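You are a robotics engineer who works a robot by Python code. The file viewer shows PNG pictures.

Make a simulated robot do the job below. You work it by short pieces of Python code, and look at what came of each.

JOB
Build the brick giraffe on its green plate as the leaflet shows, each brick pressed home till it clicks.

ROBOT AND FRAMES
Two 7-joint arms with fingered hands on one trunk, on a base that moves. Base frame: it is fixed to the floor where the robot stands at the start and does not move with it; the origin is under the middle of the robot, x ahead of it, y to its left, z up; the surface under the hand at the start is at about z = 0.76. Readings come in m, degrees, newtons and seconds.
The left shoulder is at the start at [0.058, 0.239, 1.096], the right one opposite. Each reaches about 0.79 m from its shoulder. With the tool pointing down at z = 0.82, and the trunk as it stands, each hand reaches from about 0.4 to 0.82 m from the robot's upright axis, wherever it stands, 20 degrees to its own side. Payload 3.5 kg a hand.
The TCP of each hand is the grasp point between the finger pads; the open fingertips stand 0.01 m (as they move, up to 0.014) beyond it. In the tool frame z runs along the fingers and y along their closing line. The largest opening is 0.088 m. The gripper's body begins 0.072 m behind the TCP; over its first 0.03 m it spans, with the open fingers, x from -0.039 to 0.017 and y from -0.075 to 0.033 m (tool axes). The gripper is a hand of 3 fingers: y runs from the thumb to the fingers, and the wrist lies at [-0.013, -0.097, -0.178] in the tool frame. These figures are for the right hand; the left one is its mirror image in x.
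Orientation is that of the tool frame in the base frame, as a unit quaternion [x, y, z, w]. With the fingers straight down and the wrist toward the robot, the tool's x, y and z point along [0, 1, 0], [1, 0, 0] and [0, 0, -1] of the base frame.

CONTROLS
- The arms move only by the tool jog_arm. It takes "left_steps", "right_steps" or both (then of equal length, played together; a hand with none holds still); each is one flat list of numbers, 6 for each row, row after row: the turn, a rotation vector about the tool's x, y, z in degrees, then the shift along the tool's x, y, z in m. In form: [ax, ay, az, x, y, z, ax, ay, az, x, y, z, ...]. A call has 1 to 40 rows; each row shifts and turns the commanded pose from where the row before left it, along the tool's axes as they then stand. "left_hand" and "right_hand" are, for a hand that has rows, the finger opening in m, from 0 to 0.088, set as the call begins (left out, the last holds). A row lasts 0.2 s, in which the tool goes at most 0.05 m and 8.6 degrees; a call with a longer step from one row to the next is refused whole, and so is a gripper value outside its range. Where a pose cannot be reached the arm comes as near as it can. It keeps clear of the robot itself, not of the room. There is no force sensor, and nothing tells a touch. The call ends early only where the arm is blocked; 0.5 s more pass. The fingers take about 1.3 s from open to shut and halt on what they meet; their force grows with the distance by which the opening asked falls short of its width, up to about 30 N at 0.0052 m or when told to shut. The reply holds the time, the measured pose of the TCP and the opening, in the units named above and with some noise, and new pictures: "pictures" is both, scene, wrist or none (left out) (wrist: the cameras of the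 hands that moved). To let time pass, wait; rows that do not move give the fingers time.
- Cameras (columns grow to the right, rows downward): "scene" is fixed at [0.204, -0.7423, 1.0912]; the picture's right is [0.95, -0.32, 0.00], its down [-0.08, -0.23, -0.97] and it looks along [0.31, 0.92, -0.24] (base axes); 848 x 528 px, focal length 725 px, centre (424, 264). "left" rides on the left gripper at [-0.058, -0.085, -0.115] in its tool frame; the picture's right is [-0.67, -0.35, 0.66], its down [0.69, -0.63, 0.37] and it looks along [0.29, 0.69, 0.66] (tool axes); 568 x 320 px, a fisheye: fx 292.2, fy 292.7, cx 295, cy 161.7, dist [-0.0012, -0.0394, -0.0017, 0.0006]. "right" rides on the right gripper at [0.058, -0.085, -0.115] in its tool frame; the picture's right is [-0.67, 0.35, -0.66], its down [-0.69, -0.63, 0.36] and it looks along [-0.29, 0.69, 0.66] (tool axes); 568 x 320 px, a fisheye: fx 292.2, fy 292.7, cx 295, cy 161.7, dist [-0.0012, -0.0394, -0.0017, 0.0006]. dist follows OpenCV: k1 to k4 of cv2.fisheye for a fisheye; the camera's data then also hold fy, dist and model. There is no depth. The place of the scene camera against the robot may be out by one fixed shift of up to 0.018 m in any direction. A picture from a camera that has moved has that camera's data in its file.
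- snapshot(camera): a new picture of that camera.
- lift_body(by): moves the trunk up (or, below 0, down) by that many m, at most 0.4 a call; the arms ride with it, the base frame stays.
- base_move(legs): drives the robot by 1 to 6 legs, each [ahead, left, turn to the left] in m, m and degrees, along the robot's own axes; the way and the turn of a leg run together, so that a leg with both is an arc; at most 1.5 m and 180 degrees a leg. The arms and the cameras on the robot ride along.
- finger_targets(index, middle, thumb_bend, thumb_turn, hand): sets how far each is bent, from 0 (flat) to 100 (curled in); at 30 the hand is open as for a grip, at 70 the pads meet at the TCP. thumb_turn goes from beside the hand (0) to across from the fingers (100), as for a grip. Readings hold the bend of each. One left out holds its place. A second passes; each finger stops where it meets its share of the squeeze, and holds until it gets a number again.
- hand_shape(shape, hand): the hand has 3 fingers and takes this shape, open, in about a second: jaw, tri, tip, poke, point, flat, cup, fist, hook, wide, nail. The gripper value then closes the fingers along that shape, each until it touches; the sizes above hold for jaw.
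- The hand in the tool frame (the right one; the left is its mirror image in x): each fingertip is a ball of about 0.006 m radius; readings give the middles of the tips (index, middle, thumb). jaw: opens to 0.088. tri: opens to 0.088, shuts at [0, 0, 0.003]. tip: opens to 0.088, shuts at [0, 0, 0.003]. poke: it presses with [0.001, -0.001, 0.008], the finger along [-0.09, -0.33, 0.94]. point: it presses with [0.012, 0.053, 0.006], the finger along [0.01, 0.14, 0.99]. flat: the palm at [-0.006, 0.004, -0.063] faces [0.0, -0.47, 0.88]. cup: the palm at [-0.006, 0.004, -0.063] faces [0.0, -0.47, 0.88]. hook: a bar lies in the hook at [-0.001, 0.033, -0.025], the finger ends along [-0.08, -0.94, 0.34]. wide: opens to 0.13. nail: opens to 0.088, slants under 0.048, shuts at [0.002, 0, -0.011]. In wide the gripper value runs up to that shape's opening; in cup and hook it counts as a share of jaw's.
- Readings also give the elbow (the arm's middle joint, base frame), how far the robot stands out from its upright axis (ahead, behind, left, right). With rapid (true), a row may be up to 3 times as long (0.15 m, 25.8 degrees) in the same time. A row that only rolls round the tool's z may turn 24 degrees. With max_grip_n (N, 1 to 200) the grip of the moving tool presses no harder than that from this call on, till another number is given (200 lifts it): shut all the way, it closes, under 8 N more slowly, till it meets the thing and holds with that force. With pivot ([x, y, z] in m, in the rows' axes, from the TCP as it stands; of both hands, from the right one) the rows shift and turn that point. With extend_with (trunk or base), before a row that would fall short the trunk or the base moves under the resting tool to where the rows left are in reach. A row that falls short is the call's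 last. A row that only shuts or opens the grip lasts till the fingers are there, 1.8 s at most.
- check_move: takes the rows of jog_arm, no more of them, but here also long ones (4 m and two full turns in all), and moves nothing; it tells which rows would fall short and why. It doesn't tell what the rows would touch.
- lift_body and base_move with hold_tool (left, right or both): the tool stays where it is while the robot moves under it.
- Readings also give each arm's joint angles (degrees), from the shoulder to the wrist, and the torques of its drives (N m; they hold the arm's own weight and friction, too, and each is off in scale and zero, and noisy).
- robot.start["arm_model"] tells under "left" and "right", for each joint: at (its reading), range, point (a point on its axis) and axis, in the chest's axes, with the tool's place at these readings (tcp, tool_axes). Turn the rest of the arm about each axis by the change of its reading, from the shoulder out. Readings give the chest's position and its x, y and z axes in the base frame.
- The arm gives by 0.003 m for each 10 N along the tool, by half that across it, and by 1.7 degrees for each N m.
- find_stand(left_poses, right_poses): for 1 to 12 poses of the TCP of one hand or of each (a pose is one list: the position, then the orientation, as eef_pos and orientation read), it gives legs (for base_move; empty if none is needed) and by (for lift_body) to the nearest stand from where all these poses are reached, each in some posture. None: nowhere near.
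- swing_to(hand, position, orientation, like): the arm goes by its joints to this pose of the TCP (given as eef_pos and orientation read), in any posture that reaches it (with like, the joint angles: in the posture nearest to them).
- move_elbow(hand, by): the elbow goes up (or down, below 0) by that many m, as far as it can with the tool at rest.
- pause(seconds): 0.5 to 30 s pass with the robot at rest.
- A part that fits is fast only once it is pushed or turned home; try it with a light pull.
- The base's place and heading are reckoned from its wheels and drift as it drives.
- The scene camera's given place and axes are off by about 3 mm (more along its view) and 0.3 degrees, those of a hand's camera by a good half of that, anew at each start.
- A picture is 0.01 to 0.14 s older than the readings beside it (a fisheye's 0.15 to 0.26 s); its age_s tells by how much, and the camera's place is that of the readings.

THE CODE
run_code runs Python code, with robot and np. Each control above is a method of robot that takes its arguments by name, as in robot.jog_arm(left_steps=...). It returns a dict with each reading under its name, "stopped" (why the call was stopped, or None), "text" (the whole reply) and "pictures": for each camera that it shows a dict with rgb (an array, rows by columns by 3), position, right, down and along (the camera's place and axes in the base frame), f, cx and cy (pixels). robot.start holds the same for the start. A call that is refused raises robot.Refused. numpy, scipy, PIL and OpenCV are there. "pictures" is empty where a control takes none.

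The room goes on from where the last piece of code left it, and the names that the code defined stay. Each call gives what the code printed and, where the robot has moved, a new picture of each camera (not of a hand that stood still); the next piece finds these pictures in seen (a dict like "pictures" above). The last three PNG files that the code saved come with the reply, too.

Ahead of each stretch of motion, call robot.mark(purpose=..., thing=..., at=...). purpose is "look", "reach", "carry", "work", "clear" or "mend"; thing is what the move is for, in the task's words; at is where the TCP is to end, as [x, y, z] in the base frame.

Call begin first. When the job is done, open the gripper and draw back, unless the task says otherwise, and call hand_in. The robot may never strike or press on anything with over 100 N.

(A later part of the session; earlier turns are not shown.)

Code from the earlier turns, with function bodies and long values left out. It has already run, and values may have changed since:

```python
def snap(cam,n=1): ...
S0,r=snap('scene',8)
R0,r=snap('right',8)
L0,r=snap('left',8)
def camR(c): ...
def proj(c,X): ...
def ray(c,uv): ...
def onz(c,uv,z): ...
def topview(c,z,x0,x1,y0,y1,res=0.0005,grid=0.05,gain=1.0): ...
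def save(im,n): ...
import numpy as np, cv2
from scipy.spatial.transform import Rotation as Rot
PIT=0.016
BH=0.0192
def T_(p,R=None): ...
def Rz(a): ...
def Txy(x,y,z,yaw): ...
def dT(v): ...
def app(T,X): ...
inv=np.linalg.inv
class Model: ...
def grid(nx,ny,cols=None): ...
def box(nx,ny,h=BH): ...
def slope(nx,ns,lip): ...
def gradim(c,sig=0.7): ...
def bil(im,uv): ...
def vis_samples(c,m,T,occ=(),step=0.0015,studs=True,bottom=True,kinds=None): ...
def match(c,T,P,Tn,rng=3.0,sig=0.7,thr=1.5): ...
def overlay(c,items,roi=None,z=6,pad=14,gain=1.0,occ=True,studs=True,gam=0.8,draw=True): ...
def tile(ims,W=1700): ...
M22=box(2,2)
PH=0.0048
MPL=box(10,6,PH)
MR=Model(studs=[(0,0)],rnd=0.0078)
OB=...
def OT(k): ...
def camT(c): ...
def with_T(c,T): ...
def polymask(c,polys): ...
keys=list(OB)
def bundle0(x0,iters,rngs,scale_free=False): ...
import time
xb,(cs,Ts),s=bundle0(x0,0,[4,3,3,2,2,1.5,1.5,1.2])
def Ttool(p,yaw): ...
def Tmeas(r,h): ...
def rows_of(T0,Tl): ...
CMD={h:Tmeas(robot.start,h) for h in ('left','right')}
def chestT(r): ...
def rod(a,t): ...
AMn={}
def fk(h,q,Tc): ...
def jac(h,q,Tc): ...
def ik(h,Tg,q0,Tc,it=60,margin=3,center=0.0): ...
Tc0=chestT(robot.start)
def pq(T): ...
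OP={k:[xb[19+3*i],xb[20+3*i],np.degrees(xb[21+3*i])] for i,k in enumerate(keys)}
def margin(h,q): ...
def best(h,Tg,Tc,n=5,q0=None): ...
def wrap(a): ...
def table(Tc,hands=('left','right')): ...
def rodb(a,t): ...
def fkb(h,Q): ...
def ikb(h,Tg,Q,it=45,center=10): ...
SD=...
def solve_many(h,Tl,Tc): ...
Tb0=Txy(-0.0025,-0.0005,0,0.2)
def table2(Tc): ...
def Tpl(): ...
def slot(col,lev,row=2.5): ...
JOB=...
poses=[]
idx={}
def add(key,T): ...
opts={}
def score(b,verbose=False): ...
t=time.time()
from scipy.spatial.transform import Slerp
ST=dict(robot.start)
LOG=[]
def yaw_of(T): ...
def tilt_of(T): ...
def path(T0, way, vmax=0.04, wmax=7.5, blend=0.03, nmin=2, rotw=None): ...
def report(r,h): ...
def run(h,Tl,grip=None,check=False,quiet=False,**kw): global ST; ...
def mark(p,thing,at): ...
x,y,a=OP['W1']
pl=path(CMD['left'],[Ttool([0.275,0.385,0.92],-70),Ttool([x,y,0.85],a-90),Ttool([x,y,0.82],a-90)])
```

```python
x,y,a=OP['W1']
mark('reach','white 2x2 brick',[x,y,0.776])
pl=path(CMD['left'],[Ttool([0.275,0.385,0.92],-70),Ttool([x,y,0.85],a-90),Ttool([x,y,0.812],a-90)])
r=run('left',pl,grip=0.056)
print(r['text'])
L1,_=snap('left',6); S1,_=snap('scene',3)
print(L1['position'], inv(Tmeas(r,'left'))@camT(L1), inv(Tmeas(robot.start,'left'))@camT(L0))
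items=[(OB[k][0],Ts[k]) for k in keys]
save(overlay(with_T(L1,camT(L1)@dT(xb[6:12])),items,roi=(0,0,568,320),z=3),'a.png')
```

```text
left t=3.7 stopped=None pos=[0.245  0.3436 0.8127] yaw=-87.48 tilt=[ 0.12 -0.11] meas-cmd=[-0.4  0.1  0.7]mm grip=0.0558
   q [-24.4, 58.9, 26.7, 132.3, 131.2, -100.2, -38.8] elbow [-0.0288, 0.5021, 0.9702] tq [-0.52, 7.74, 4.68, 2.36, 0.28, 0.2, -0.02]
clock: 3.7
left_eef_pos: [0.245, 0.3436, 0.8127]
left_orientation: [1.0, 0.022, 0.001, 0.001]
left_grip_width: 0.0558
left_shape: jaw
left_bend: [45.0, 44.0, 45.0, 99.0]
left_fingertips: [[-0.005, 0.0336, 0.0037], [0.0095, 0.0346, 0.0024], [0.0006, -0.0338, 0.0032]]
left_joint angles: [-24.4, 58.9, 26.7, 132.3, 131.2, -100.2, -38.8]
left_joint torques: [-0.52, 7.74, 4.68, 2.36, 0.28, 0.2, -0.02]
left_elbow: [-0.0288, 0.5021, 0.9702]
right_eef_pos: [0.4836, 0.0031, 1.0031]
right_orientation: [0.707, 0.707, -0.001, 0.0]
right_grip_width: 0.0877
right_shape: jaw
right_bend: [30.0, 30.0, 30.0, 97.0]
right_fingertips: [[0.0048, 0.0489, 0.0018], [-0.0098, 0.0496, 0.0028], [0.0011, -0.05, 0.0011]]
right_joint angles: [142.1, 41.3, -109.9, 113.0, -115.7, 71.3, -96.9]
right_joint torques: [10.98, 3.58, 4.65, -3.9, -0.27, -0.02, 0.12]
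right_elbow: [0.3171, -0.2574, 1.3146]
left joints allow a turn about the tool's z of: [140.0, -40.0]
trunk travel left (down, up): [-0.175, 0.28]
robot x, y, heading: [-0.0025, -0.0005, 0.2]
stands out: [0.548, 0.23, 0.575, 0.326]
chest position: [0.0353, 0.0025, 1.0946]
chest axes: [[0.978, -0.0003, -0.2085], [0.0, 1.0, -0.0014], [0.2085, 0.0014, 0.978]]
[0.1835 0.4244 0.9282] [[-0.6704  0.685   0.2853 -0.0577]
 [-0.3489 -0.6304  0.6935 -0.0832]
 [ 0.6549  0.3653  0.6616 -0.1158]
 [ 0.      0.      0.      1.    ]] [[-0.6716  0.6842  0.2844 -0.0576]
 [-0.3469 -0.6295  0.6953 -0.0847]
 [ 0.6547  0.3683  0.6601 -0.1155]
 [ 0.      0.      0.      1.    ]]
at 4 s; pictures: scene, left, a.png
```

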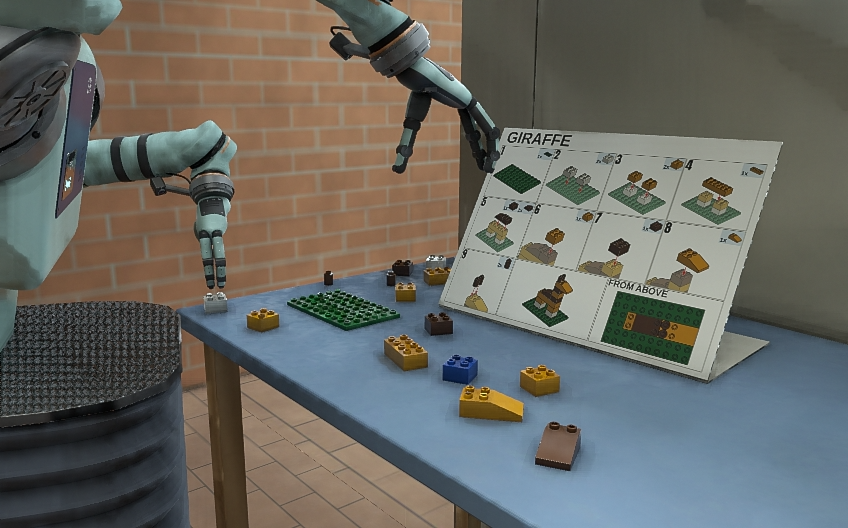

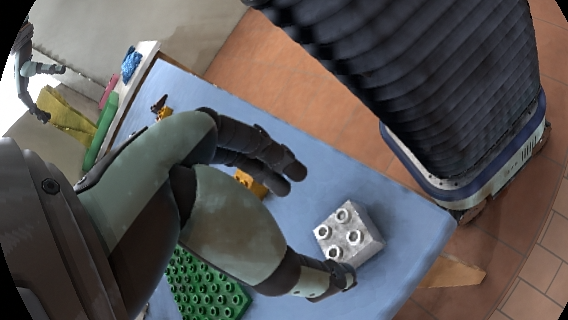

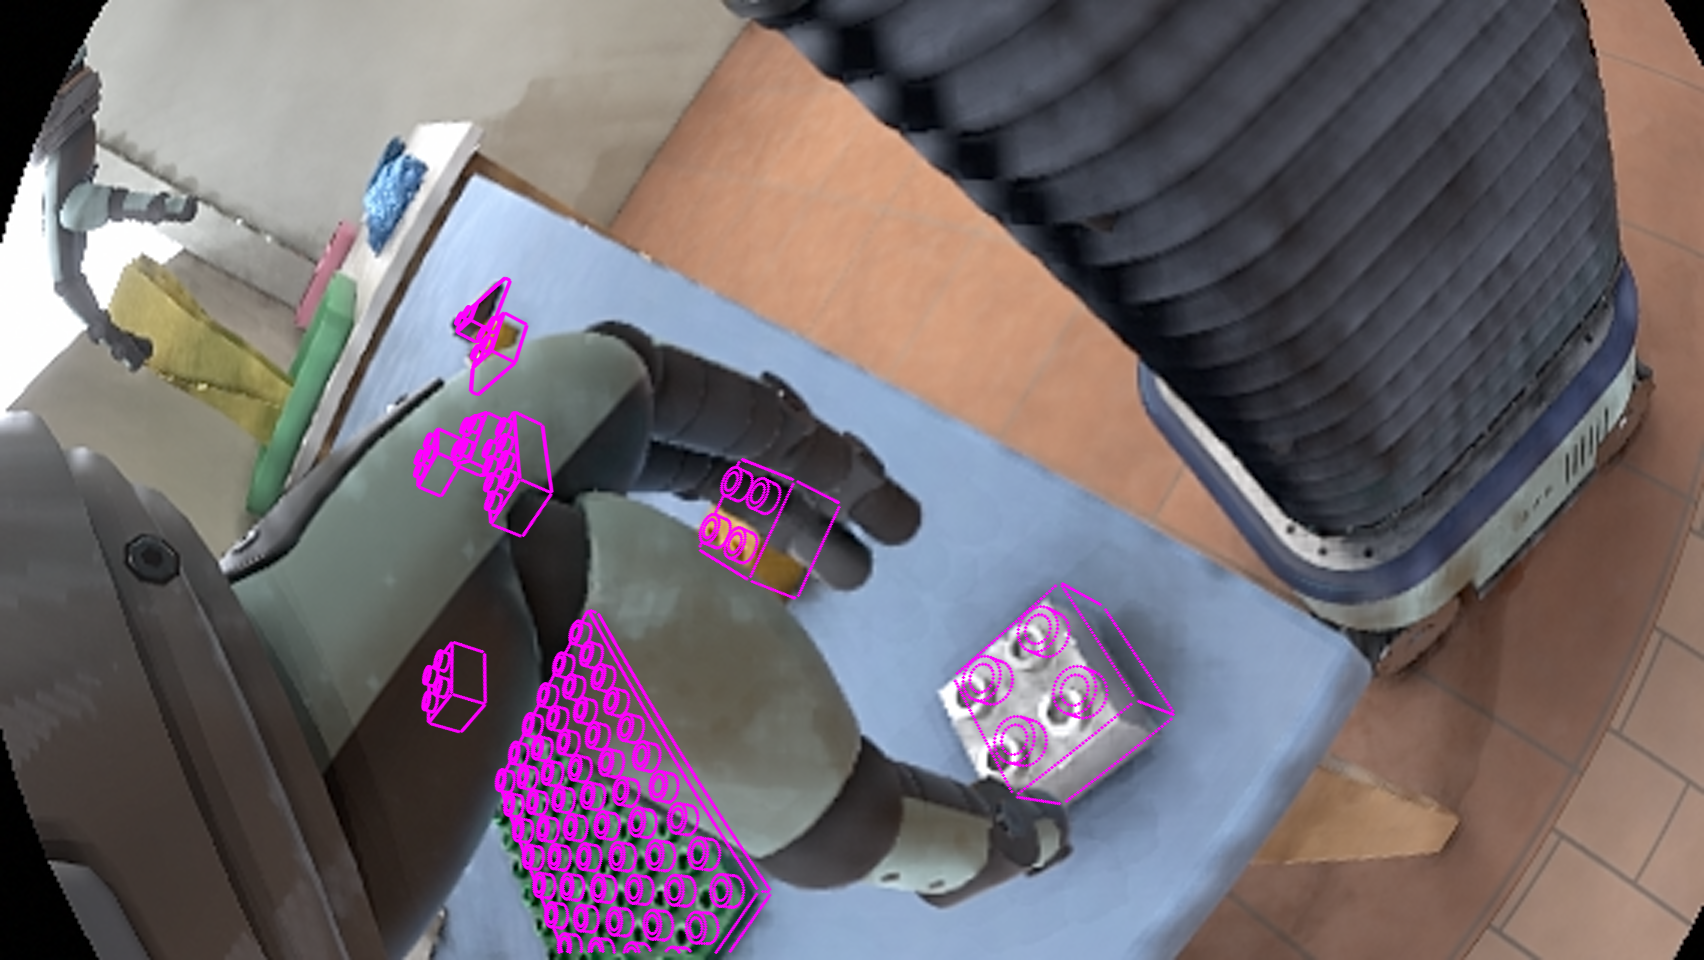

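```python
def ball_outline(c,p,r=0.006,n=48):
    d=p-c['position']; D=np.linalg.norm(d); d/=D; a=np.cross(d,[0.3,0.5,0.8]); a/=np.linalg.norm(a); b=np.cross(d,a); t=np.arange(n)*2*np.pi/n
    return proj(c,p-d*r*r/D+r*np.sqrt(1-(r/D)**2)*(np.cos(t)[:,None]*a+np.sin(t)[:,None]*b))
def crop(c,roi,z=6,gain=1.0,gam=0.7,pts=None,col=(255,0,255)):
    x0,y0,x1,y1=roi; f=c.get('rgbf',c['rgb']).astype(np.float32)[y0:y1,x0:x1]
    im=cv2.resize(f,None,fx=z,fy=z,interpolation=cv2.INTER_CUBIC); im=(np.clip(im*gain/255,0,1)**gam*255).astype(np.uint8)
    if pts is not None:
        for p in pts:
            q=(p-[x0,y0]+.5)*z-.5; cv2.circle(im,(int(round(q[0]*8)),int(round(q[1]*8))),8,col,-1,cv2.LINE_AA,3)
    return im
r1=r
def tips(r,h): return app(Tmeas(r,h),np.array(r[h+'_fingertips']))
def tippts(c,r,h): return np.concatenate([ball_outline(c,p) for p in tips(r,h)])
SC=camT(S0)@dT(xb[0:6])
ims=[crop(L1,(250,140,400,310),5,pts=tippts(L1,r1,'left')),crop(L0,(240,120,400,320),4,pts=tippts(L0,robot.start,'left')),
 crop(S1,(195,255,240,320),8,pts=tippts(with_T(S1,SC),r1,'left')),crop(S0,(195,120,295,165),7,pts=tippts(with_T(S1,SC),robot.start,'left')),crop(S0,(385,140,510,185),5,pts=tippts(with_T(S1,SC),robot.start,'right'))]
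save(tile(ims,1800),'a.png')
save(crop(R0,(200,120,360,320),5,pts=tippts(R0,robot.start,'right')),'b.png')
for i in range(3):
    q=robot.snapshot(camera='left'); print(q['pictures']['left']['position'],q['pictures']['left']['along'],q['text'])
```

```text
[0.1835 0.4244 0.9282] [ 0.3169 -0.6816 -0.6596] taken
[0.1835 0.4244 0.9282] [ 0.3169 -0.6816 -0.6596] taken
[0.1835 0.4244 0.9282] [ 0.3169 -0.6816 -0.6596] taken
at 4 s; pictures: a.png, b.png
```

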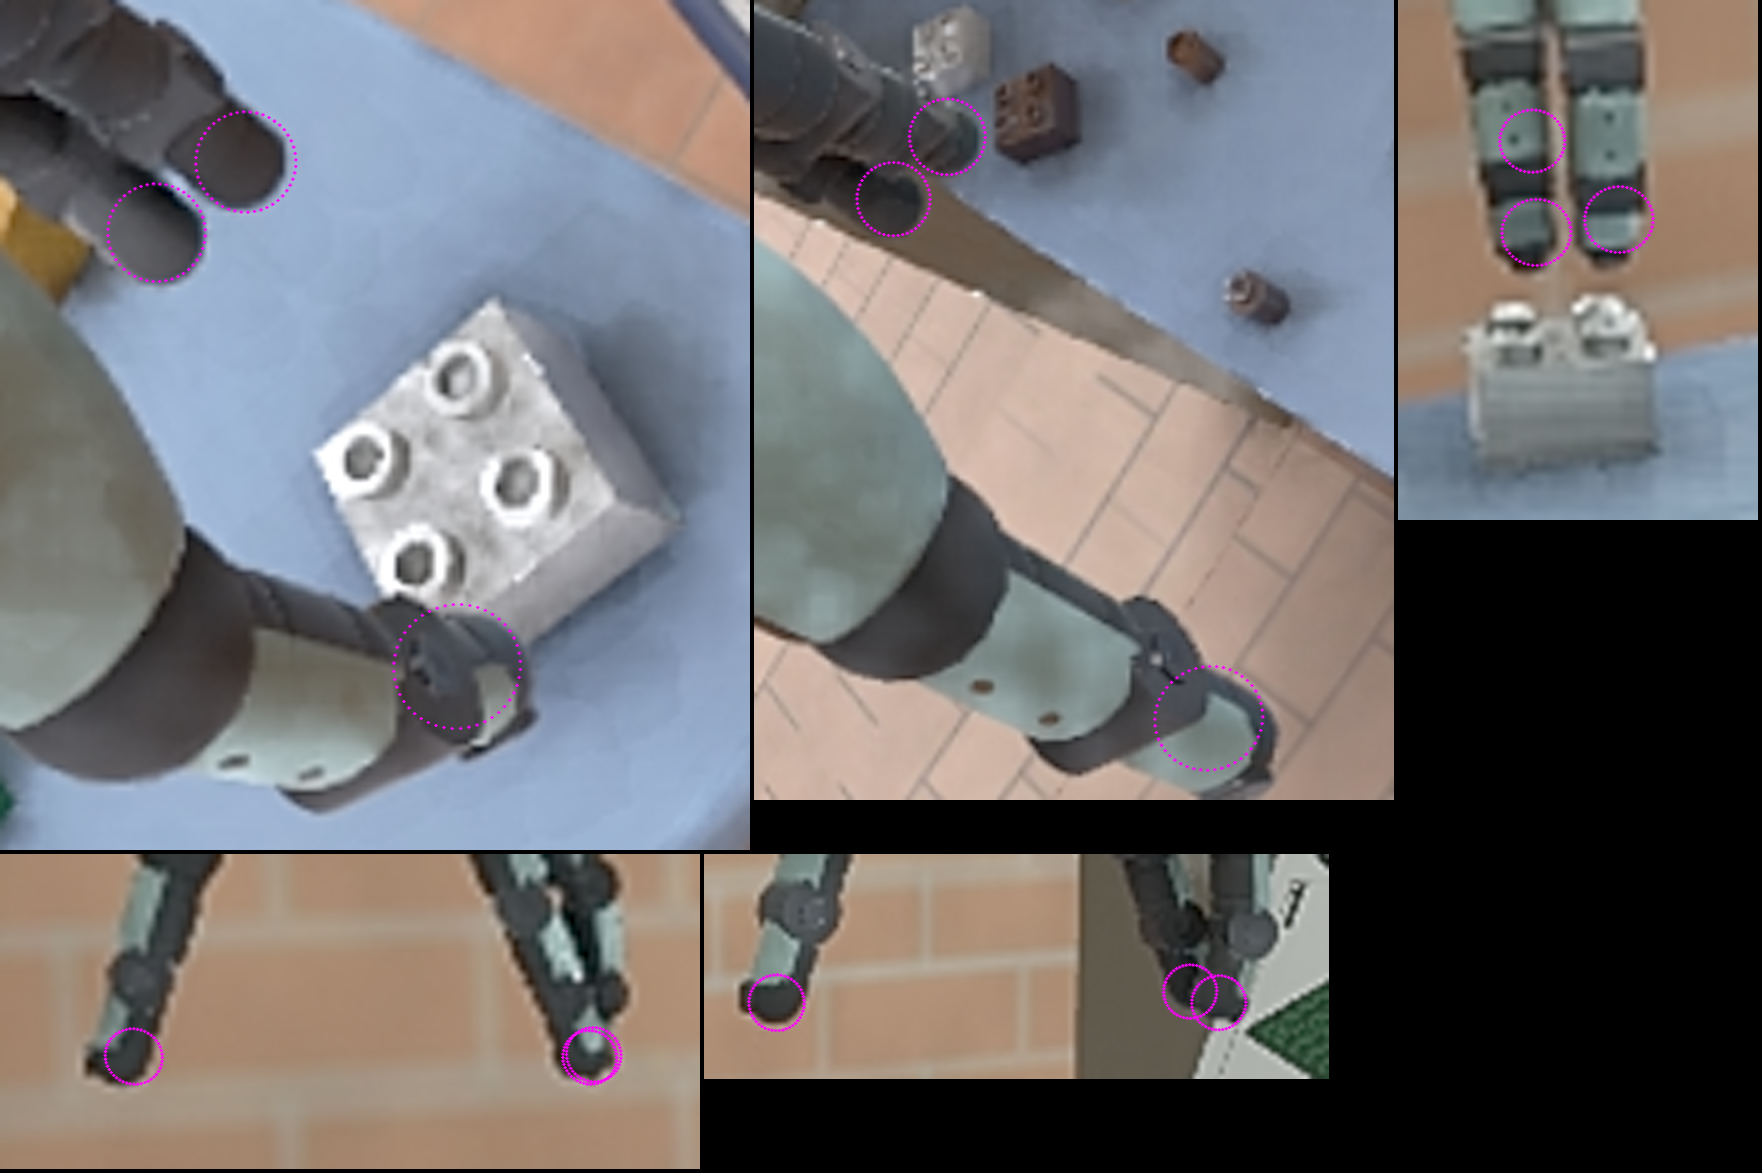

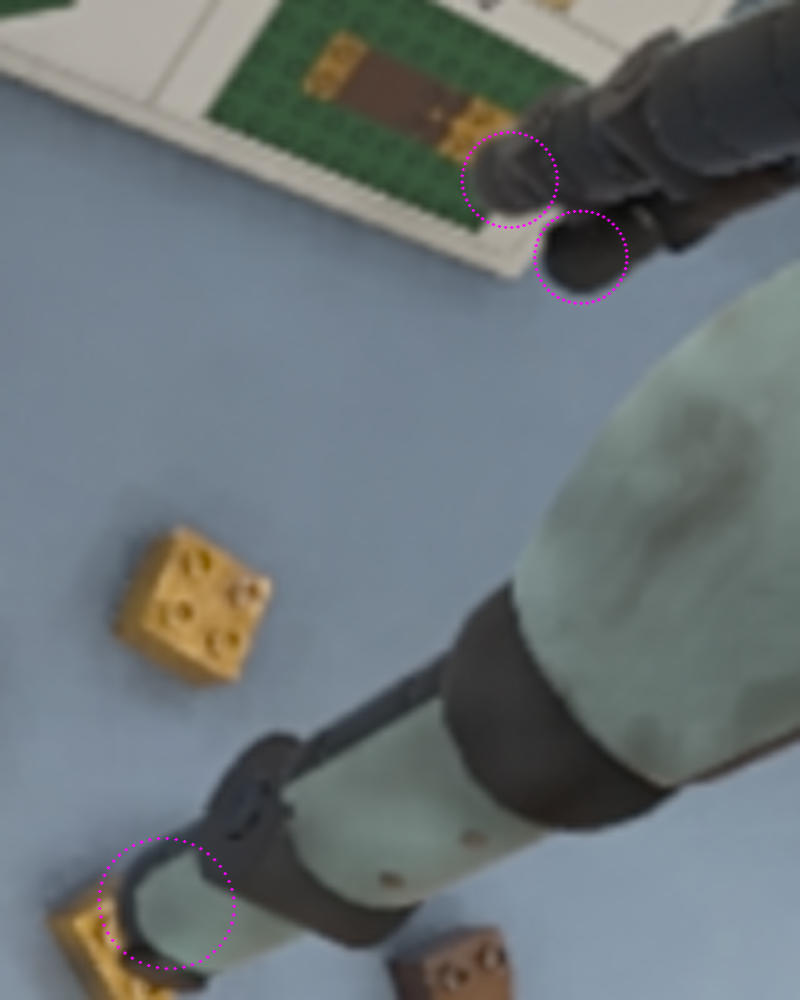

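```python
R1,_=snap('right',2)
print(R0['position'],R1['position'],R0['along'],R1['along'])
print(inv(Tmeas(r1,'right'))@camT(R1)); print(inv(Tmeas(robot.start,'right'))@camT(R0))
print(seen['left']['position'],L1['position'], seen['left']['along'])
print(inv(CMD['left'])@camT(L1))
for h,rr in (('left',r1),('right',r1),('left',robot.start),('right',robot.start)):
    print(h,fk(h,rr[h+'_joint angles'],chestT(rr))[0][:3,3]-rr[h+'_eef_pos'])
```

```text
[0.4006 0.0609 1.1186] [0.401 0.061 1.119] [ 0.6931 -0.2874 -0.661 ] [ 0.6927 -0.2877 -0.6612]
[[-0.671  -0.6837 -0.2868  0.0577]
 [ 0.3468 -0.6313  0.6937 -0.0828]
 [-0.6553  0.3661  0.6607 -0.1159]
 [ 0.      0.      0.      1.    ]]
[[-0.6704 -0.6841 -0.2874  0.0578]
 [ 0.3474 -0.6316  0.6931 -0.0827]
 [-0.6557  0.3648  0.661  -0.1159]
 [ 0.      0.      0.      1.    ]]
[0.1835 0.4244 0.9282] [0.1835 0.4244 0.9282] [ 0.3169 -0.6816 -0.6596]
[[-0.6712  0.6819  0.2908 -0.0587]
 [-0.3435 -0.6337  0.6931 -0.0832]
 [ 0.6569  0.3653  0.6596 -0.1162]
 [ 0.      0.      0.      1.    ]]
left [-0.0014 -0.0005  0.0025]
right [-0.0017 -0.0008  0.0033]
left [-0.0024 -0.0005  0.0025]
right [-0.0016 -0.0017  0.0034]
at 4 s; pictures: none, as the robot has not moved
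```

```python
MOD={k:OB[k][0] for k in OB}
def edge_score(c,T,P,Tn,sig=1.0,shifts=None):
    uv=proj(c,app(T,P)); uv2=proj(c,app(T,P+Tn*1e-4)); t=uv2-uv; t/=np.linalg.norm(t,axis=1,keepdims=True)+1e-12
    n=np.stack([-t[:,1],t[:,0]],1); gx,gy=gradim(c,sig)
    q=uv[None]+(shifts[:,None] if shifts is not None else 0)
    g=np.linalg.norm(bil(gx,q)*n[None,:,0:1]+bil(gy,q)*n[None,:,1:2],axis=-1)
    return np.sqrt(g).mean(1)
def coarse_shift(c,m,T,occ=(),R=10,kinds=None):
    P,Tn,K=vis_samples(c,m,T,occ,step=0.002,kinds=kinds); g=np.arange(-R,R+.1,0.5); sh=np.stack(np.meshgrid(g,g),-1).reshape(-1,2)
    s=edge_score(c,T,P,Tn,1.0,sh); return sh[s.argmax()],s.max()
def rob(e,k=0.5): return np.sign(e)*np.sqrt(np.log1p((e/k)**2))*k
class Prob:
    def __init__(s): s.v={}; s.sig={}; s.mean={}
    def add(s,n,val,sig=None,mean=None):
        s.v[n]=np.array(val,float); s.sig[n]=None if sig is None else np.array(sig,float)*np.ones(len(val)); s.mean[n]=np.array(val if mean is None else mean,float)
    def solve(s,terms,free,iters=4):
        off={};n=0
        for k in free: off[k]=n; n+=len(s.v[k])
        for it in range(iters):
            H=np.zeros((n,n)); g=np.zeros(n)
            for deps,f,k0 in terms:
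                deps=[d for d in deps if d in off]
                if not deps: continue
                e,w=f(s.v); cols=[];ii=[]
                for d in deps:
                    for j in range(len(s.v[d])):
                        s.v[d][j]+=1e-6; cols.append((f(s.v)[0]-e)/1e-6); s.v[d][j]-=1e-6; ii.append(off[d]+j)
                J=np.array(cols).T; W=w**2/(1+(e/k0)**2); H[np.ix_(ii,ii)]+=J.T@(J*W[:,None]); g[ii]+=J.T@(W*e)
            for k in free:
                i=np.arange(len(s.v[k]))+off[k]
                if s.sig[k] is not None: H[i,i]+=1/s.sig[k]**2; g[i]+=(s.v[k]-s.mean[k])/s.sig[k]**2
                else: H[i,i]+=100
            d=-np.linalg.solve(H,g)
            for k in free: s.v[k]+=d[off[k]:off[k]+len(s.v[k])]
        C=np.sqrt(np.diag(inv(H))); s.sd={k:C[off[k]:off[k]+len(s.v[k])] for k in free}
PB=Prob(); D2R=np.pi/180
PB.add('zt',[0.7596],0.01)
PB.add('scene',xb[0:6],[0.012]*3+[0.3*D2R]*3,np.zeros(6))
for h in ('left','right'): PB.add('m'+h,np.zeros(6),[0.0015]*3+[0.2*D2R]*3)
for k in OP: PB.add(k,[OP[k][0],OP[k][1],OP[k][2]*D2R])
PB.add('ph',[PH],0.001)
def objT(v,k): return Txy(v[k][0],v[k][1],v['zt'][0],v[k][2]/D2R)
PICS={}
def addpic(name,c,cam,objs,sig=(0.0005,0.12)):
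    gradim(c,0.7); gradim(c,1.0)
    PICS[name]=dict(c=c,cam=cam,objs=objs,T=camT(c))
    if cam!='scene': PB.add('p'+name,np.zeros(6),[sig[0]]*3+[sig[1]*D2R]*3)
def picT(v,n):
    p=PICS[n]
    return p['T']@dT(v['scene']) if p['cam']=='scene' else p['T']@dT(v['m'+p['cam']])@dT(v['p'+n])
def picc(n,v=None): return with_T(PICS[n]['c'],picT(PB.v if v is None else v,n))
def picdeps(n): return ['scene'] if PICS[n]['cam']=='scene' else ['m'+PICS[n]['cam'],'p'+n]
# objs: dict name -> (model, posefunc(v), deps)
def loose(ks): return {k:(MOD[k],(lambda v,k=k:objT(v,k)),[k,'zt']) for k in ks}
def pic_items(n): return [(m,f(PB.v)) for m,f,d in PICS[n]['objs'].values()]
def pic_terms(n,rng,only=None,wt=0.6):
    p=PICS[n]; c=picc(n); its=pic_items(n); terms=[]
    for (k,(m,f,d)),(m_,T) in zip(p['objs'].items(),its):
        if only is not None and k not in only: continue
        dist=np.linalg.norm(T[:3,3]-c['position']); mmpx=dist/c['f']
        kinds=(0,1) if (mmpx>0.0009 and (p['cam']=='scene' or rng>1.6)) else ((0,1,3) if mmpx>0.0009 or rng>2.2 else (0,1,2,3,5))
        P,Tn,K=vis_samples(c,m,T,its,step=max(0.001,mmpx*1.8),kinds=kinds)
        if len(P)<8: continue
        q,nn,w=match(c,T,P,Tn,rng,0.7 if rng<2.5 else 1.0); w=w*np.where(K>=2,0.6,1)*wt
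        def fn(v,P=P,q=q,nn=nn,w=w,f=f): return ((proj(picc(n,v),app(f(v),P))-q)*nn).sum(1),w
        terms.append((picdeps(n)+d,fn,max(0.4,rng/3)))
    return terms
EXTRA=[]
def tip_term(n,X,uv,sig=0.5):
    def fn(v): return (proj(picc(n,v),X)-np.array(uv)).ravel(),np.ones(np.size(uv))/sig
    return (picdeps(n),fn,3.0)
def fit(names,free,rngs=(3,2,1.5,1.2),extra=(),only=None):
    for rng in rngs:
        terms=list(extra)
        for n in names: terms+=pic_terms(n,rng,only)
        PB.solve(terms,free,2)
HM_L56=[(0,130),(150,120),(200,104),(222,112),(262,122),(290,145),(309,165),(306,180),(292,185),(288,198),(275,198),(262,185),(240,168),(228,170),(250,185),(272,208),(290,245),(325,260),(333,258),(352,262),(358,285),(335,295),(312,305),(290,297),(268,298),(250,285),(215,265),(182,243),(170,265),(130,320),(0,320)]
L1['mask']=polymask(L1,[HM_L56])
addpic('S0',S0,'scene',loose(keys)); addpic('L0',L0,'left',loose([k for k in keys if k not in('BS','YS','Yc','XB')]),sig=(0.001,0.15)); addpic('R0',R0,'right',loose([k for k in keys if k not in('W1','W2','Ya','Rb','Bb')])); addpic('L1',L1,'left',loose(['W1','PL','Ya']))
addpic('S1',S1,'scene',{})
c=picc('L1'); print(coarse_shift(c,M22,objT(PB.v,'W1')))
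def px(roi,z,xy): return [(xy[0]+.5)/z-.5+roi[0],(xy[1]+.5)/z-.5+roi[1]]
tl1=tips(r1,'left'); tl0=tips(robot.start,'left'); tr0=tips(robot.start,'right')
EXTRA=[tip_term('L1',tl1[:2],[px((250,140),5,(238,162)),px((250,140),5,(157,233))],0.7),
 tip_term('S1',tl1[:2],[px((195,255),8,(1524-1398,238)),px((195,255),8,(1606-1398,234))],0.7),
 tip_term('S0',tl0[2:],[px((195,120),7,(126,1055-854))],0.7),tip_term('S0',tl0[:1],[px((195,120),7,(589,1054-854))],0.7),
 tip_term('S0',tr0[2:],[px((385,140),5,(776-704,998-854))],0.7),tip_term('S0',tr0[1:2],[px((385,140),5,(1219-704,1000-854))],0.7),
 tip_term('R0',tr0[:2],[px((200,120),5,(512,173)),px((200,120),5,(584,252))],0.7)]
sh,_=coarse_shift(c,M22,objT(PB.v,'W1')); X=app(objT(PB.v,'W1'),[[0,0,BH]]); uvs=proj(c,X)+sh
PB.solve([tip_term('L1',X,uvs,0.05)],['pL1'],3)
free=['zt','scene','mleft','mright','pL0','pR0','pL1']+keys
t=time.time(); fit(['L1'],['pL1'],(3,2,2)); fit(['S0','L0','R0','L1'],free,(2,2,1.5,1.5,1.2,1.2),EXTRA); print(time.time()-t)
def showv(ks):
    for k in ks:
        v=PB.v[k]
        if len(v)==6: print(k,(v[:3]*1000).round(2),(v[3:]/D2R).round(2))
        elif len(v)==3: print(k,v[:2],round(v[2]/D2R,2))
        else: print(k,v)
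showv(free)
save(overlay(picc('L1'),pic_items('L1'),roi=(150,150,420,320),z=6),'a.png')
save(overlay(picc('S0'),pic_items('S0'),roi=(190,240,600,480),z=4,studs=False),'b.png')
```

```text
(array([-4. ,  4.5]), np.float64(4.169701626679446))
10.681805849075317
zt [0.7606]
scene [ 2.91  4.37 -0.47] [ 0.14  0.2  -0.3 ]
mleft [0.12 0.02 2.72] [-0.01  0.01  0.01]
mright [-0.56  0.52 -0.27] [0.01 0.08 0.1 ]
pL0 [-0.52  0.28  1.25] [-0.05 -0.11  0.07]
pR0 [-0.06  0.06 -0.03] [0.   0.03 0.04]
pL1 [ 0.14 -0.07 -0.01] [ 0.03  0.07 -0.04]
PL [0.4268 0.2799] -69.11
W1 [0.2479 0.3442] 1.65
W2 [0.6537 0.4868] -21.06
Ya [0.3059 0.2385] 31.47
Yb [0.5369 0.3133] -16.95
Yc [ 0.5723 -0.0728] 6.91
Y6 [0.6466 0.392 ] 0.07
Ba [0.533  0.1483] -3.36
Bb [0.58   0.4677] -30.5
Ra [0.5386 0.3999] 448.5
Rb [0.4382 0.4367] 160.76
YS [ 0.4973 -0.1119] -28.39
BS [ 0.5187 -0.213 ] -131.8
X4 [0.4568 0.0569] -84.42
XB [ 0.5005 -0.0144] 47.8
at 4 s; pictures: a.png, b.png
```

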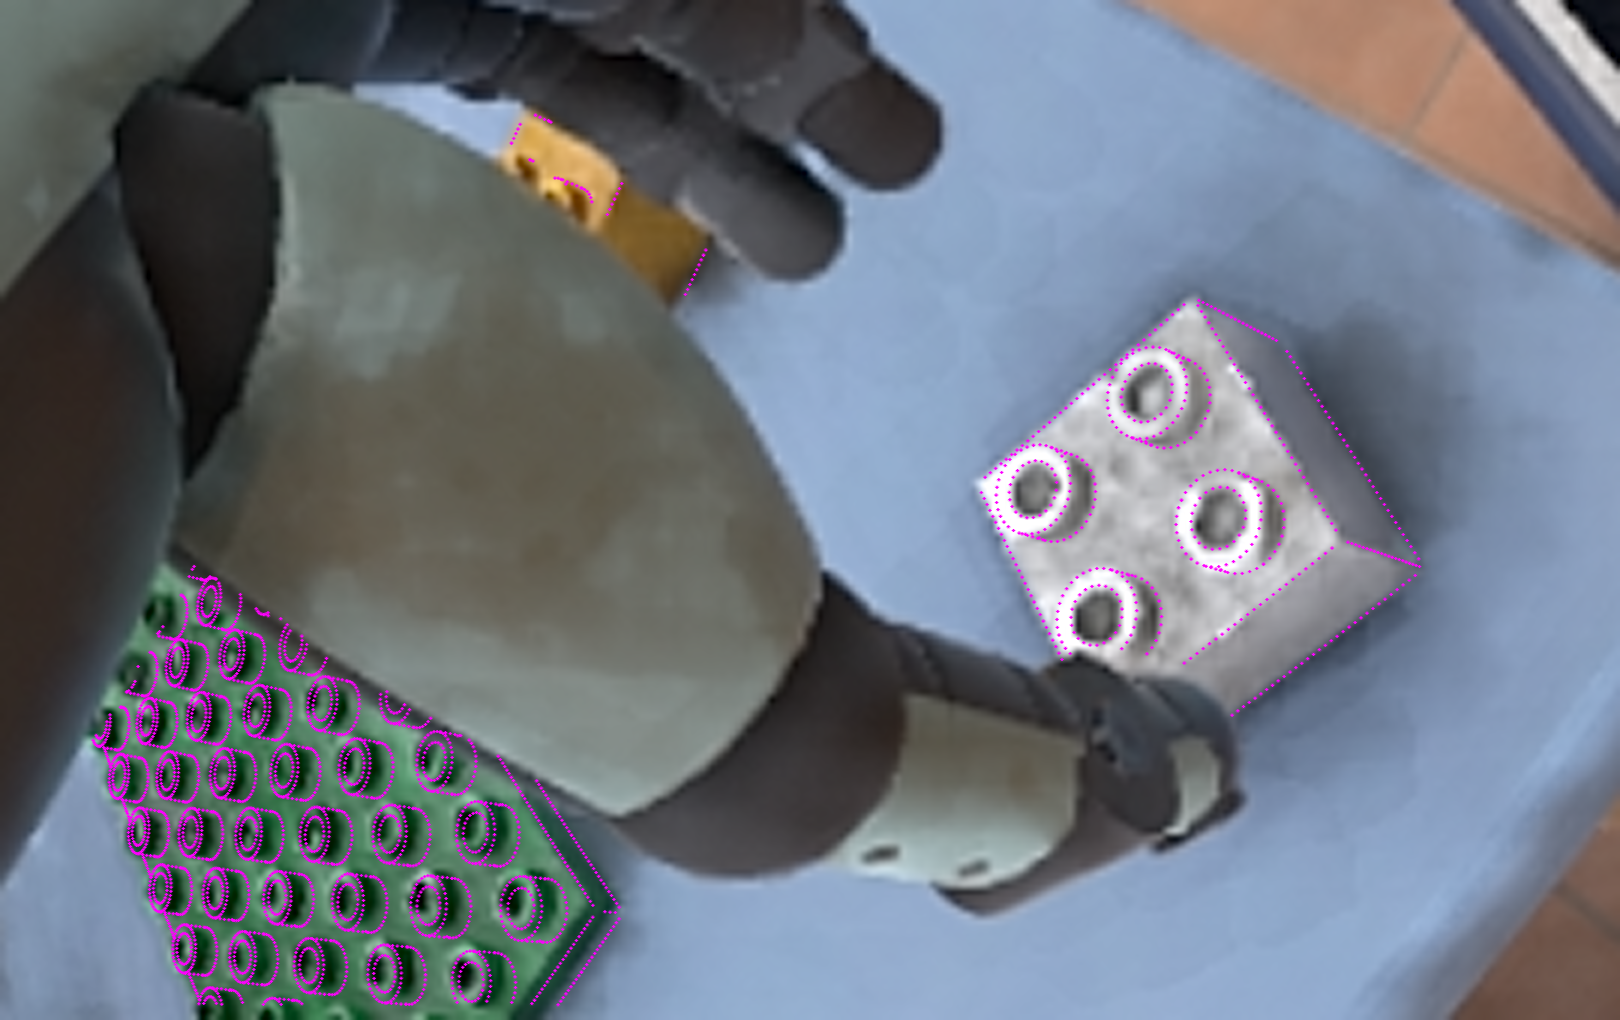

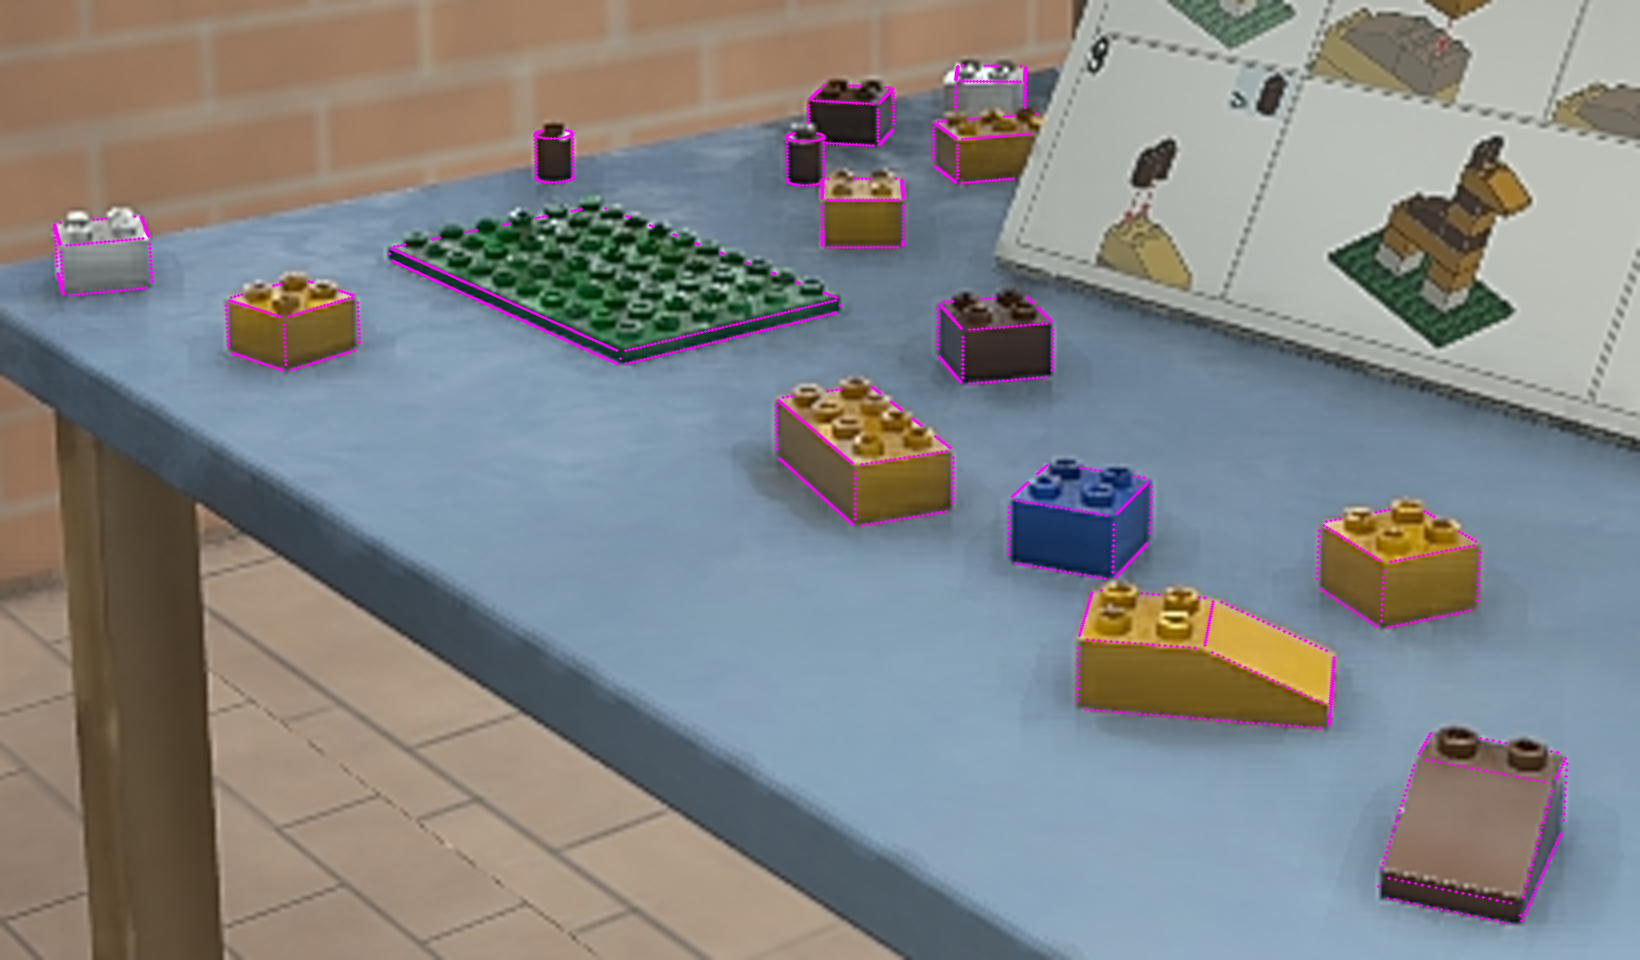

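```python
OFF={'left':np.array([-0.0004,0.0001,0.0007]),'right':np.array([0,0,0.001])}; OYAW={'left':0.3,'right':0.0}
def cmd_for(h,T): return T_(T[:3,3]-OFF[h],Rz(-OYAW[h])@T[:3,:3])
def graspT(h,k,yaw_near,gz=0.0135,along=0.0):
    T=objT(PB.v,k); a=PB.v[k][2]/D2R; per=90 if MOD[k] is M22 else 180; a0=a if per==90 else a+90
    yw=a0+round((yaw_near-a0)/per)*per if MOD[k] is not MR else yaw_near
    G=Ttool(app(T,[along,0,gz+0.003]),yw); return G@T_([-0.001 if h=='left' else 0.001,0,0])
G=graspT('left','W1',-88); print(G)
r=run('left',path(CMD['left'],[cmd_for('left',T_(G[:3,3]+[0,0,0.02],G[:3,:3])),cmd_for('left',G)],vmax=0.015,blend=0.008))
r=run('left',[CMD['left']],grip=0.0); r2=r
print(r['left_fingertips'],r['left_bend'])
L2,_=snap('left',6); S2,_=snap('scene',3)
print(inv(Tmeas(r,'left'))@camT(L2))
save(tile([crop(L2,(200,130,380,310),5),crop(S2,(185,255,250,325),10)]),'a.png')
```

```text
[[ 0.9996  0.0289  0.      0.2469]
 [ 0.0289 -0.9996  0.      0.3441]
 [ 0.      0.     -1.      0.7771]
 [ 0.      0.      0.      1.    ]]
left t=5.8 stopped=None pos=[0.2468 0.3446 0.779 ] yaw=-88.51 tilt=[ 0.   -0.23] meas-cmd=[-0.5  0.6  2.6]mm grip=0.0558
   q [-22.1, 55.8, 20.6, 128.7, 126.2, -100.0, -43.1] elbow [-0.0282, 0.4923, 0.9518] tq [0.03, 8.63, 4.68, 2.65, 0.37, 0.22, 0.04]
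left t=7.8 stopped=None pos=[0.2468 0.3447 0.7789] yaw=-88.51 tilt=[ 0.   -0.23] meas-cmd=[-0.5  0.7  2.5]mm grip=0.0212
   q [-22.1, 55.8, 20.6, 128.7, 126.3, -100.1, -43.1] elbow [-0.0262, 0.4913, 0.9492] tq [-0.04, 8.09, 4.73, 2.7, 0.37, 0.24, 0.01]
[[-0.0078, 0.0165, 0.0034], [0.0082, 0.0173, 0.0025], [0.0009, -0.0205, 0.0022]] [60.0, 59.0, 59.0, 100.0]
[[-0.6705  0.6849  0.2851 -0.0558]
 [-0.3494 -0.6306  0.6931 -0.0831]
 [ 0.6545  0.3651  0.6621 -0.1145]
 [ 0.      0.      0.      1.    ]]
at 8 s; pictures: scene, left, a.png
```

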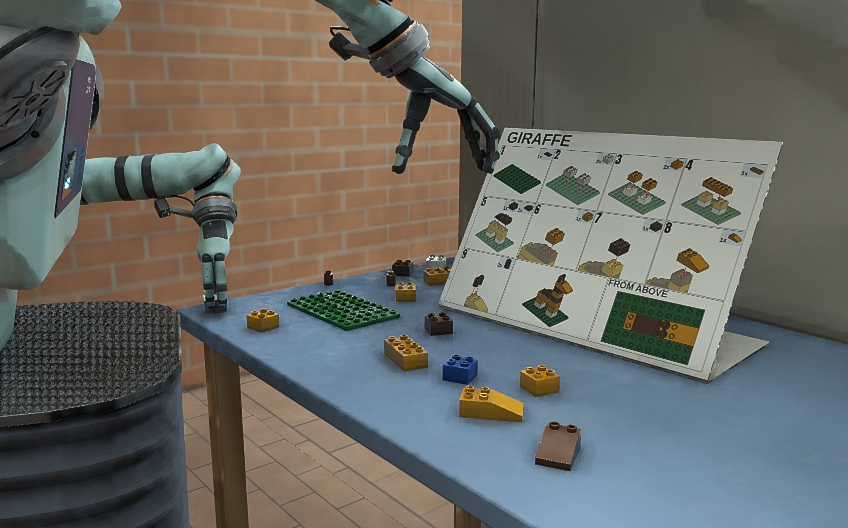

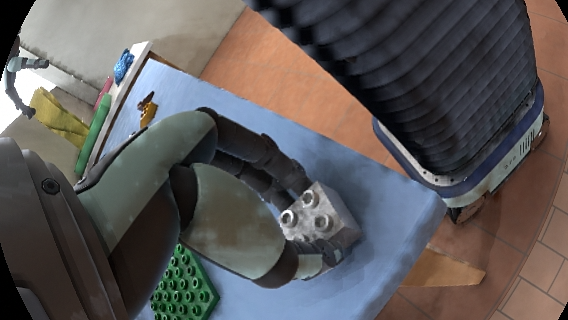

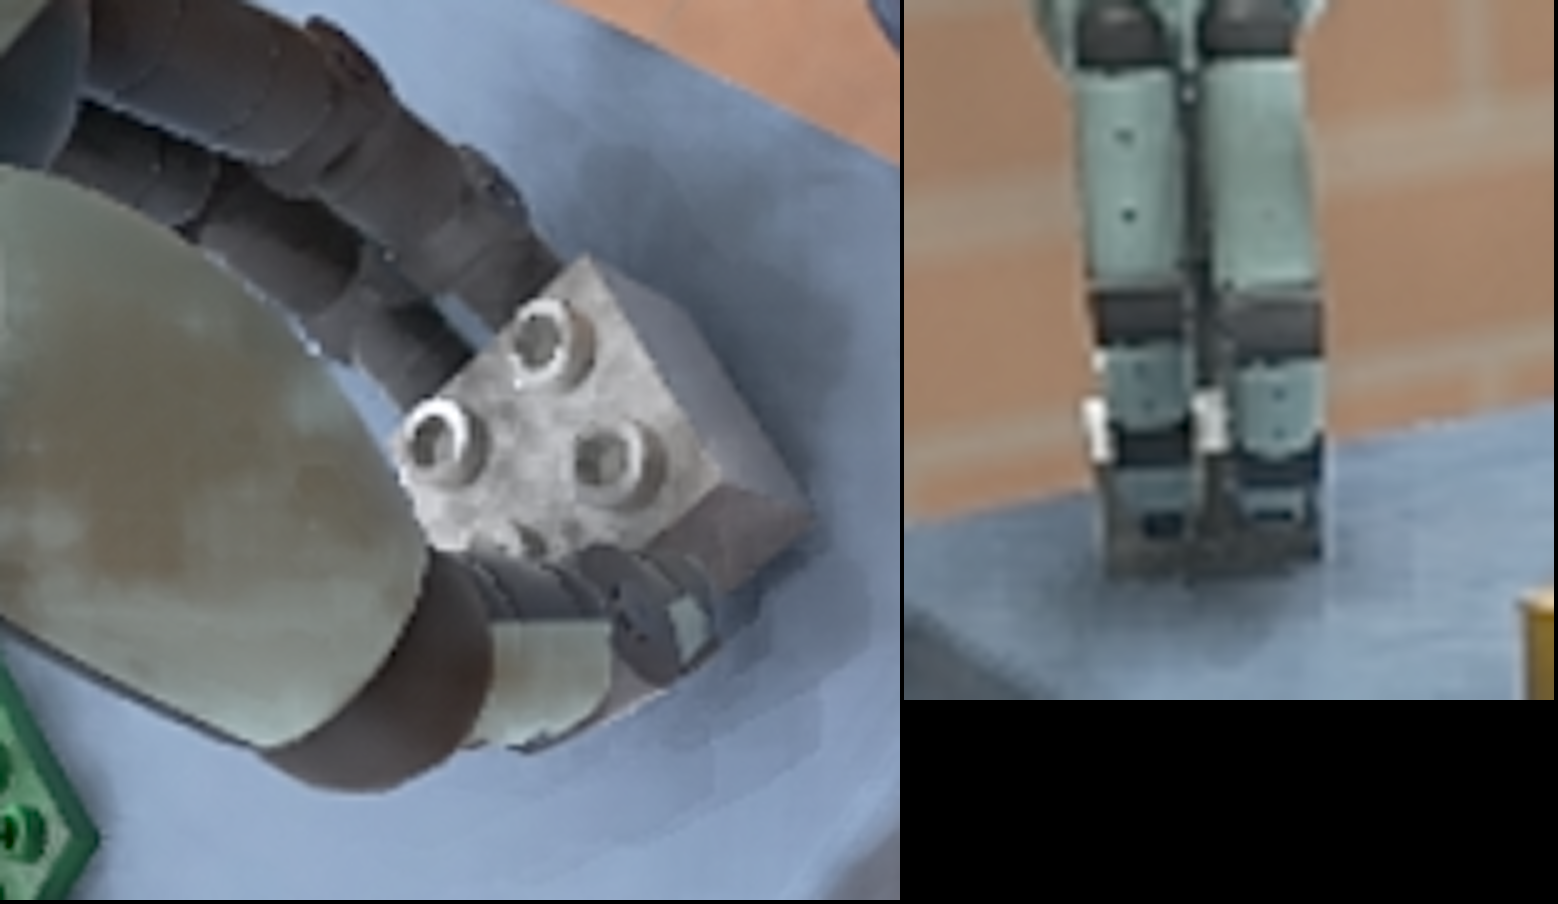

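```python
HM_L32=[(0,130),(150,120),(200,104),(222,112),(262,131),(272,135),(280,150),(295,157),(305,168),(314,182),(298,196),(284,210),(277,214),(287,237),(312,240),(320,236),(340,240),(346,250),(345,262),(330,274),(304,283),(292,282),(280,290),(265,290),(250,281),(215,266),(182,245),(170,265),(130,320),(0,320)]
L2['mask']=polymask(L2,[HM_L32])
PB.add('hW1',np.zeros(6),[0.004,0.004,0.002,3*D2R,3*D2R,3*D2R])
W1T=objT(PB.v,'W1')
o=loose(['PL']); o['W1']=(M22,lambda v:W1T@dT(v['hW1']),['hW1'])
addpic('L2',L2,'left',o,sig=(0.001,0.12))
print(coarse_shift(picc('L2'),M22,W1T),coarse_shift(picc('L2'),MPL,objT(PB.v,'PL'),R=5))
fit(['L2'],['pL2','hW1'],(4,3,3,2,2,1.5,1.2,1.2))
showv(['pL2','hW1']); print(PB.sd)
save(overlay(picc('L2'),pic_items('L2'),roi=(140,150,400,320),z=6),'a.png')
Tb=W1T@dT(PB.v['hW1']); print(app(inv(Tb),tips(r2,'left')))
```

```text
(array([-1. ,  5.5]), np.float64(3.5732194791383627)) (array([2.5, 1.5]), np.float64(3.890434966033542))
pL2 [ 1.   -0.12  0.38] [ 0.01  0.07 -0.03]
hW1 [ 0.77  2.03 -0.92] [-0.56  0.91  0.33]
{'pL2': array([0.0005, 0.0006, 0.0008, 0.0019, 0.0018, 0.002 ]), 'hW1': array([0.001 , 0.0009, 0.001 , 0.017 , 0.0243, 0.0139])}
[[-0.0101 -0.0181  0.0156]
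 [ 0.0059 -0.019   0.0167]
 [-0.0011  0.0189  0.0171]]
at 8 s; pictures: a.png
```

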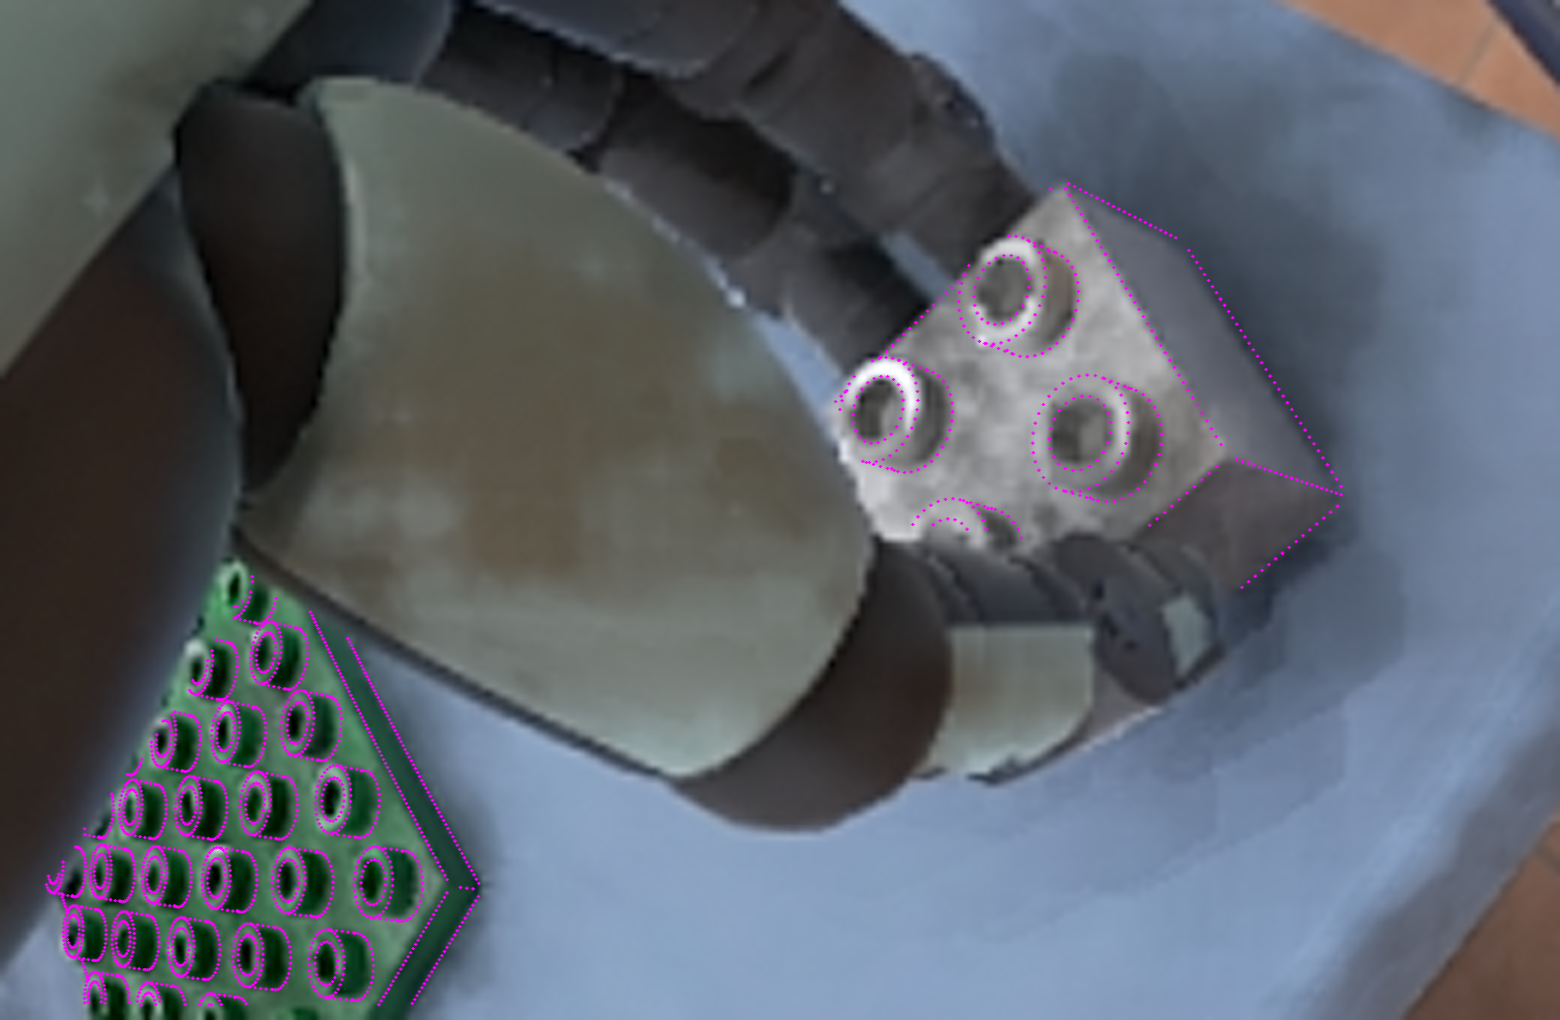

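```python
def plateT(v): return objT(v,'PL')
def slotT(v,col,lev,row=2.5,rot=0): return plateT(v)@T_([(col-4.5)*PIT,(row-2.5)*PIT,PH+lev*BH],Rz(rot))
def showT(T,s=''): print(s,(T[:3,3]*1000).round(2),np.degrees(Rot.from_matrix(T[:3,:3]).as_rotvec()).round(2))
PB.add('hW1',np.zeros(6),[0.004,0.004,0.0003,0.4*D2R,0.4*D2R,3*D2R]); PB.v['hW1'][:2]=[0.0008,0.002]
fit(['L2'],['pL2','hW1'],(2,1.5,1.2,1.2)); showv(['pL2','hW1'])
M1=inv(LOG[0][1])@picT(PB.v,'L1'); M2=inv(LOG[2][1])@picT(PB.v,'L2'); showT(M1); showT(M2); showT(inv(M1)@M2)
Tb=W1T@dT(PB.v['hW1']); Tcb=inv(picT(PB.v,'L2'))@Tb
def nearest_rot(Tslot,Tb,per):
    a=np.degrees(np.arctan2(*(inv(Tslot)@Tb)[[1,0],0])); return Tslot@T_([0,0,0],Rz(round(a/per)*per))
def up(T,dz): return T_([0,0,dz])@T
Tgb=inv(CMD['left'])@Tb
TS=nearest_rot(slotT(PB.v,2.5,0),Ttool([0,0,0],-69)@Tgb,90)
GT=TS@inv(Tgb); print(GT[:3,3],yaw_of(GT),tilt_of(GT))
mark('carry','white 2x2 brick',GT)
pl=path(CMD['left'],[up(CMD['left'],0.045),up(GT,0.04),up(GT,0.012)],vmax=0.035,blend=0.02)
r=run('left',pl); r3=r; print(r['left_fingertips'])
L3,_=snap('left',6); S3,_=snap('scene',3)
showT(inv(Tmeas(r,'left'))@camT(L3)); showT(inv(CMD['left'])@camT(L3))
```

```text
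pL2 [ 0.88 -0.34  0.08] [ 0.03  0.09 -0.05]
hW1 [ 1.01  2.52 -0.08] [ 0.01 -0.21  0.82]
 [ -58.16  -81.36 -114.26] [ -41.78  -46.79 -131.11]
 [ -56.56  -82.31 -114.33] [ -41.54  -46.98 -130.98]
 [-0.79  1.67 -0.24] [0.24 0.12 0.03]
[0.4149 0.3068 0.7813] -70.2277399463463 [-0.1901 -0.0839]
left t=10.3 stopped=None pos=[0.4147 0.307  0.7947] yaw=-69.96 tilt=[-0.11 -0.02] meas-cmd=[-0.2  0.2  1.4]mm grip=0.0205
   q [12.8, 60.7, -1.6, 113.5, 113.8, -88.0, -20.4] elbow [0.1232, 0.4971, 0.9408] tq [5.45, 9.46, 5.83, 2.58, 0.25, 0.39, -0.01]
[[-0.0078, 0.016, 0.003], [0.0091, 0.0165, 0.0026], [-0.0021, -0.0216, 0.0028]]
 [ -58.17  -85.46 -115.66] [ -41.61  -46.79 -130.73]
 [ -58.82  -85.41 -117.03] [ -41.85  -46.66 -130.92]
at 10 s; pictures: scene, left
```

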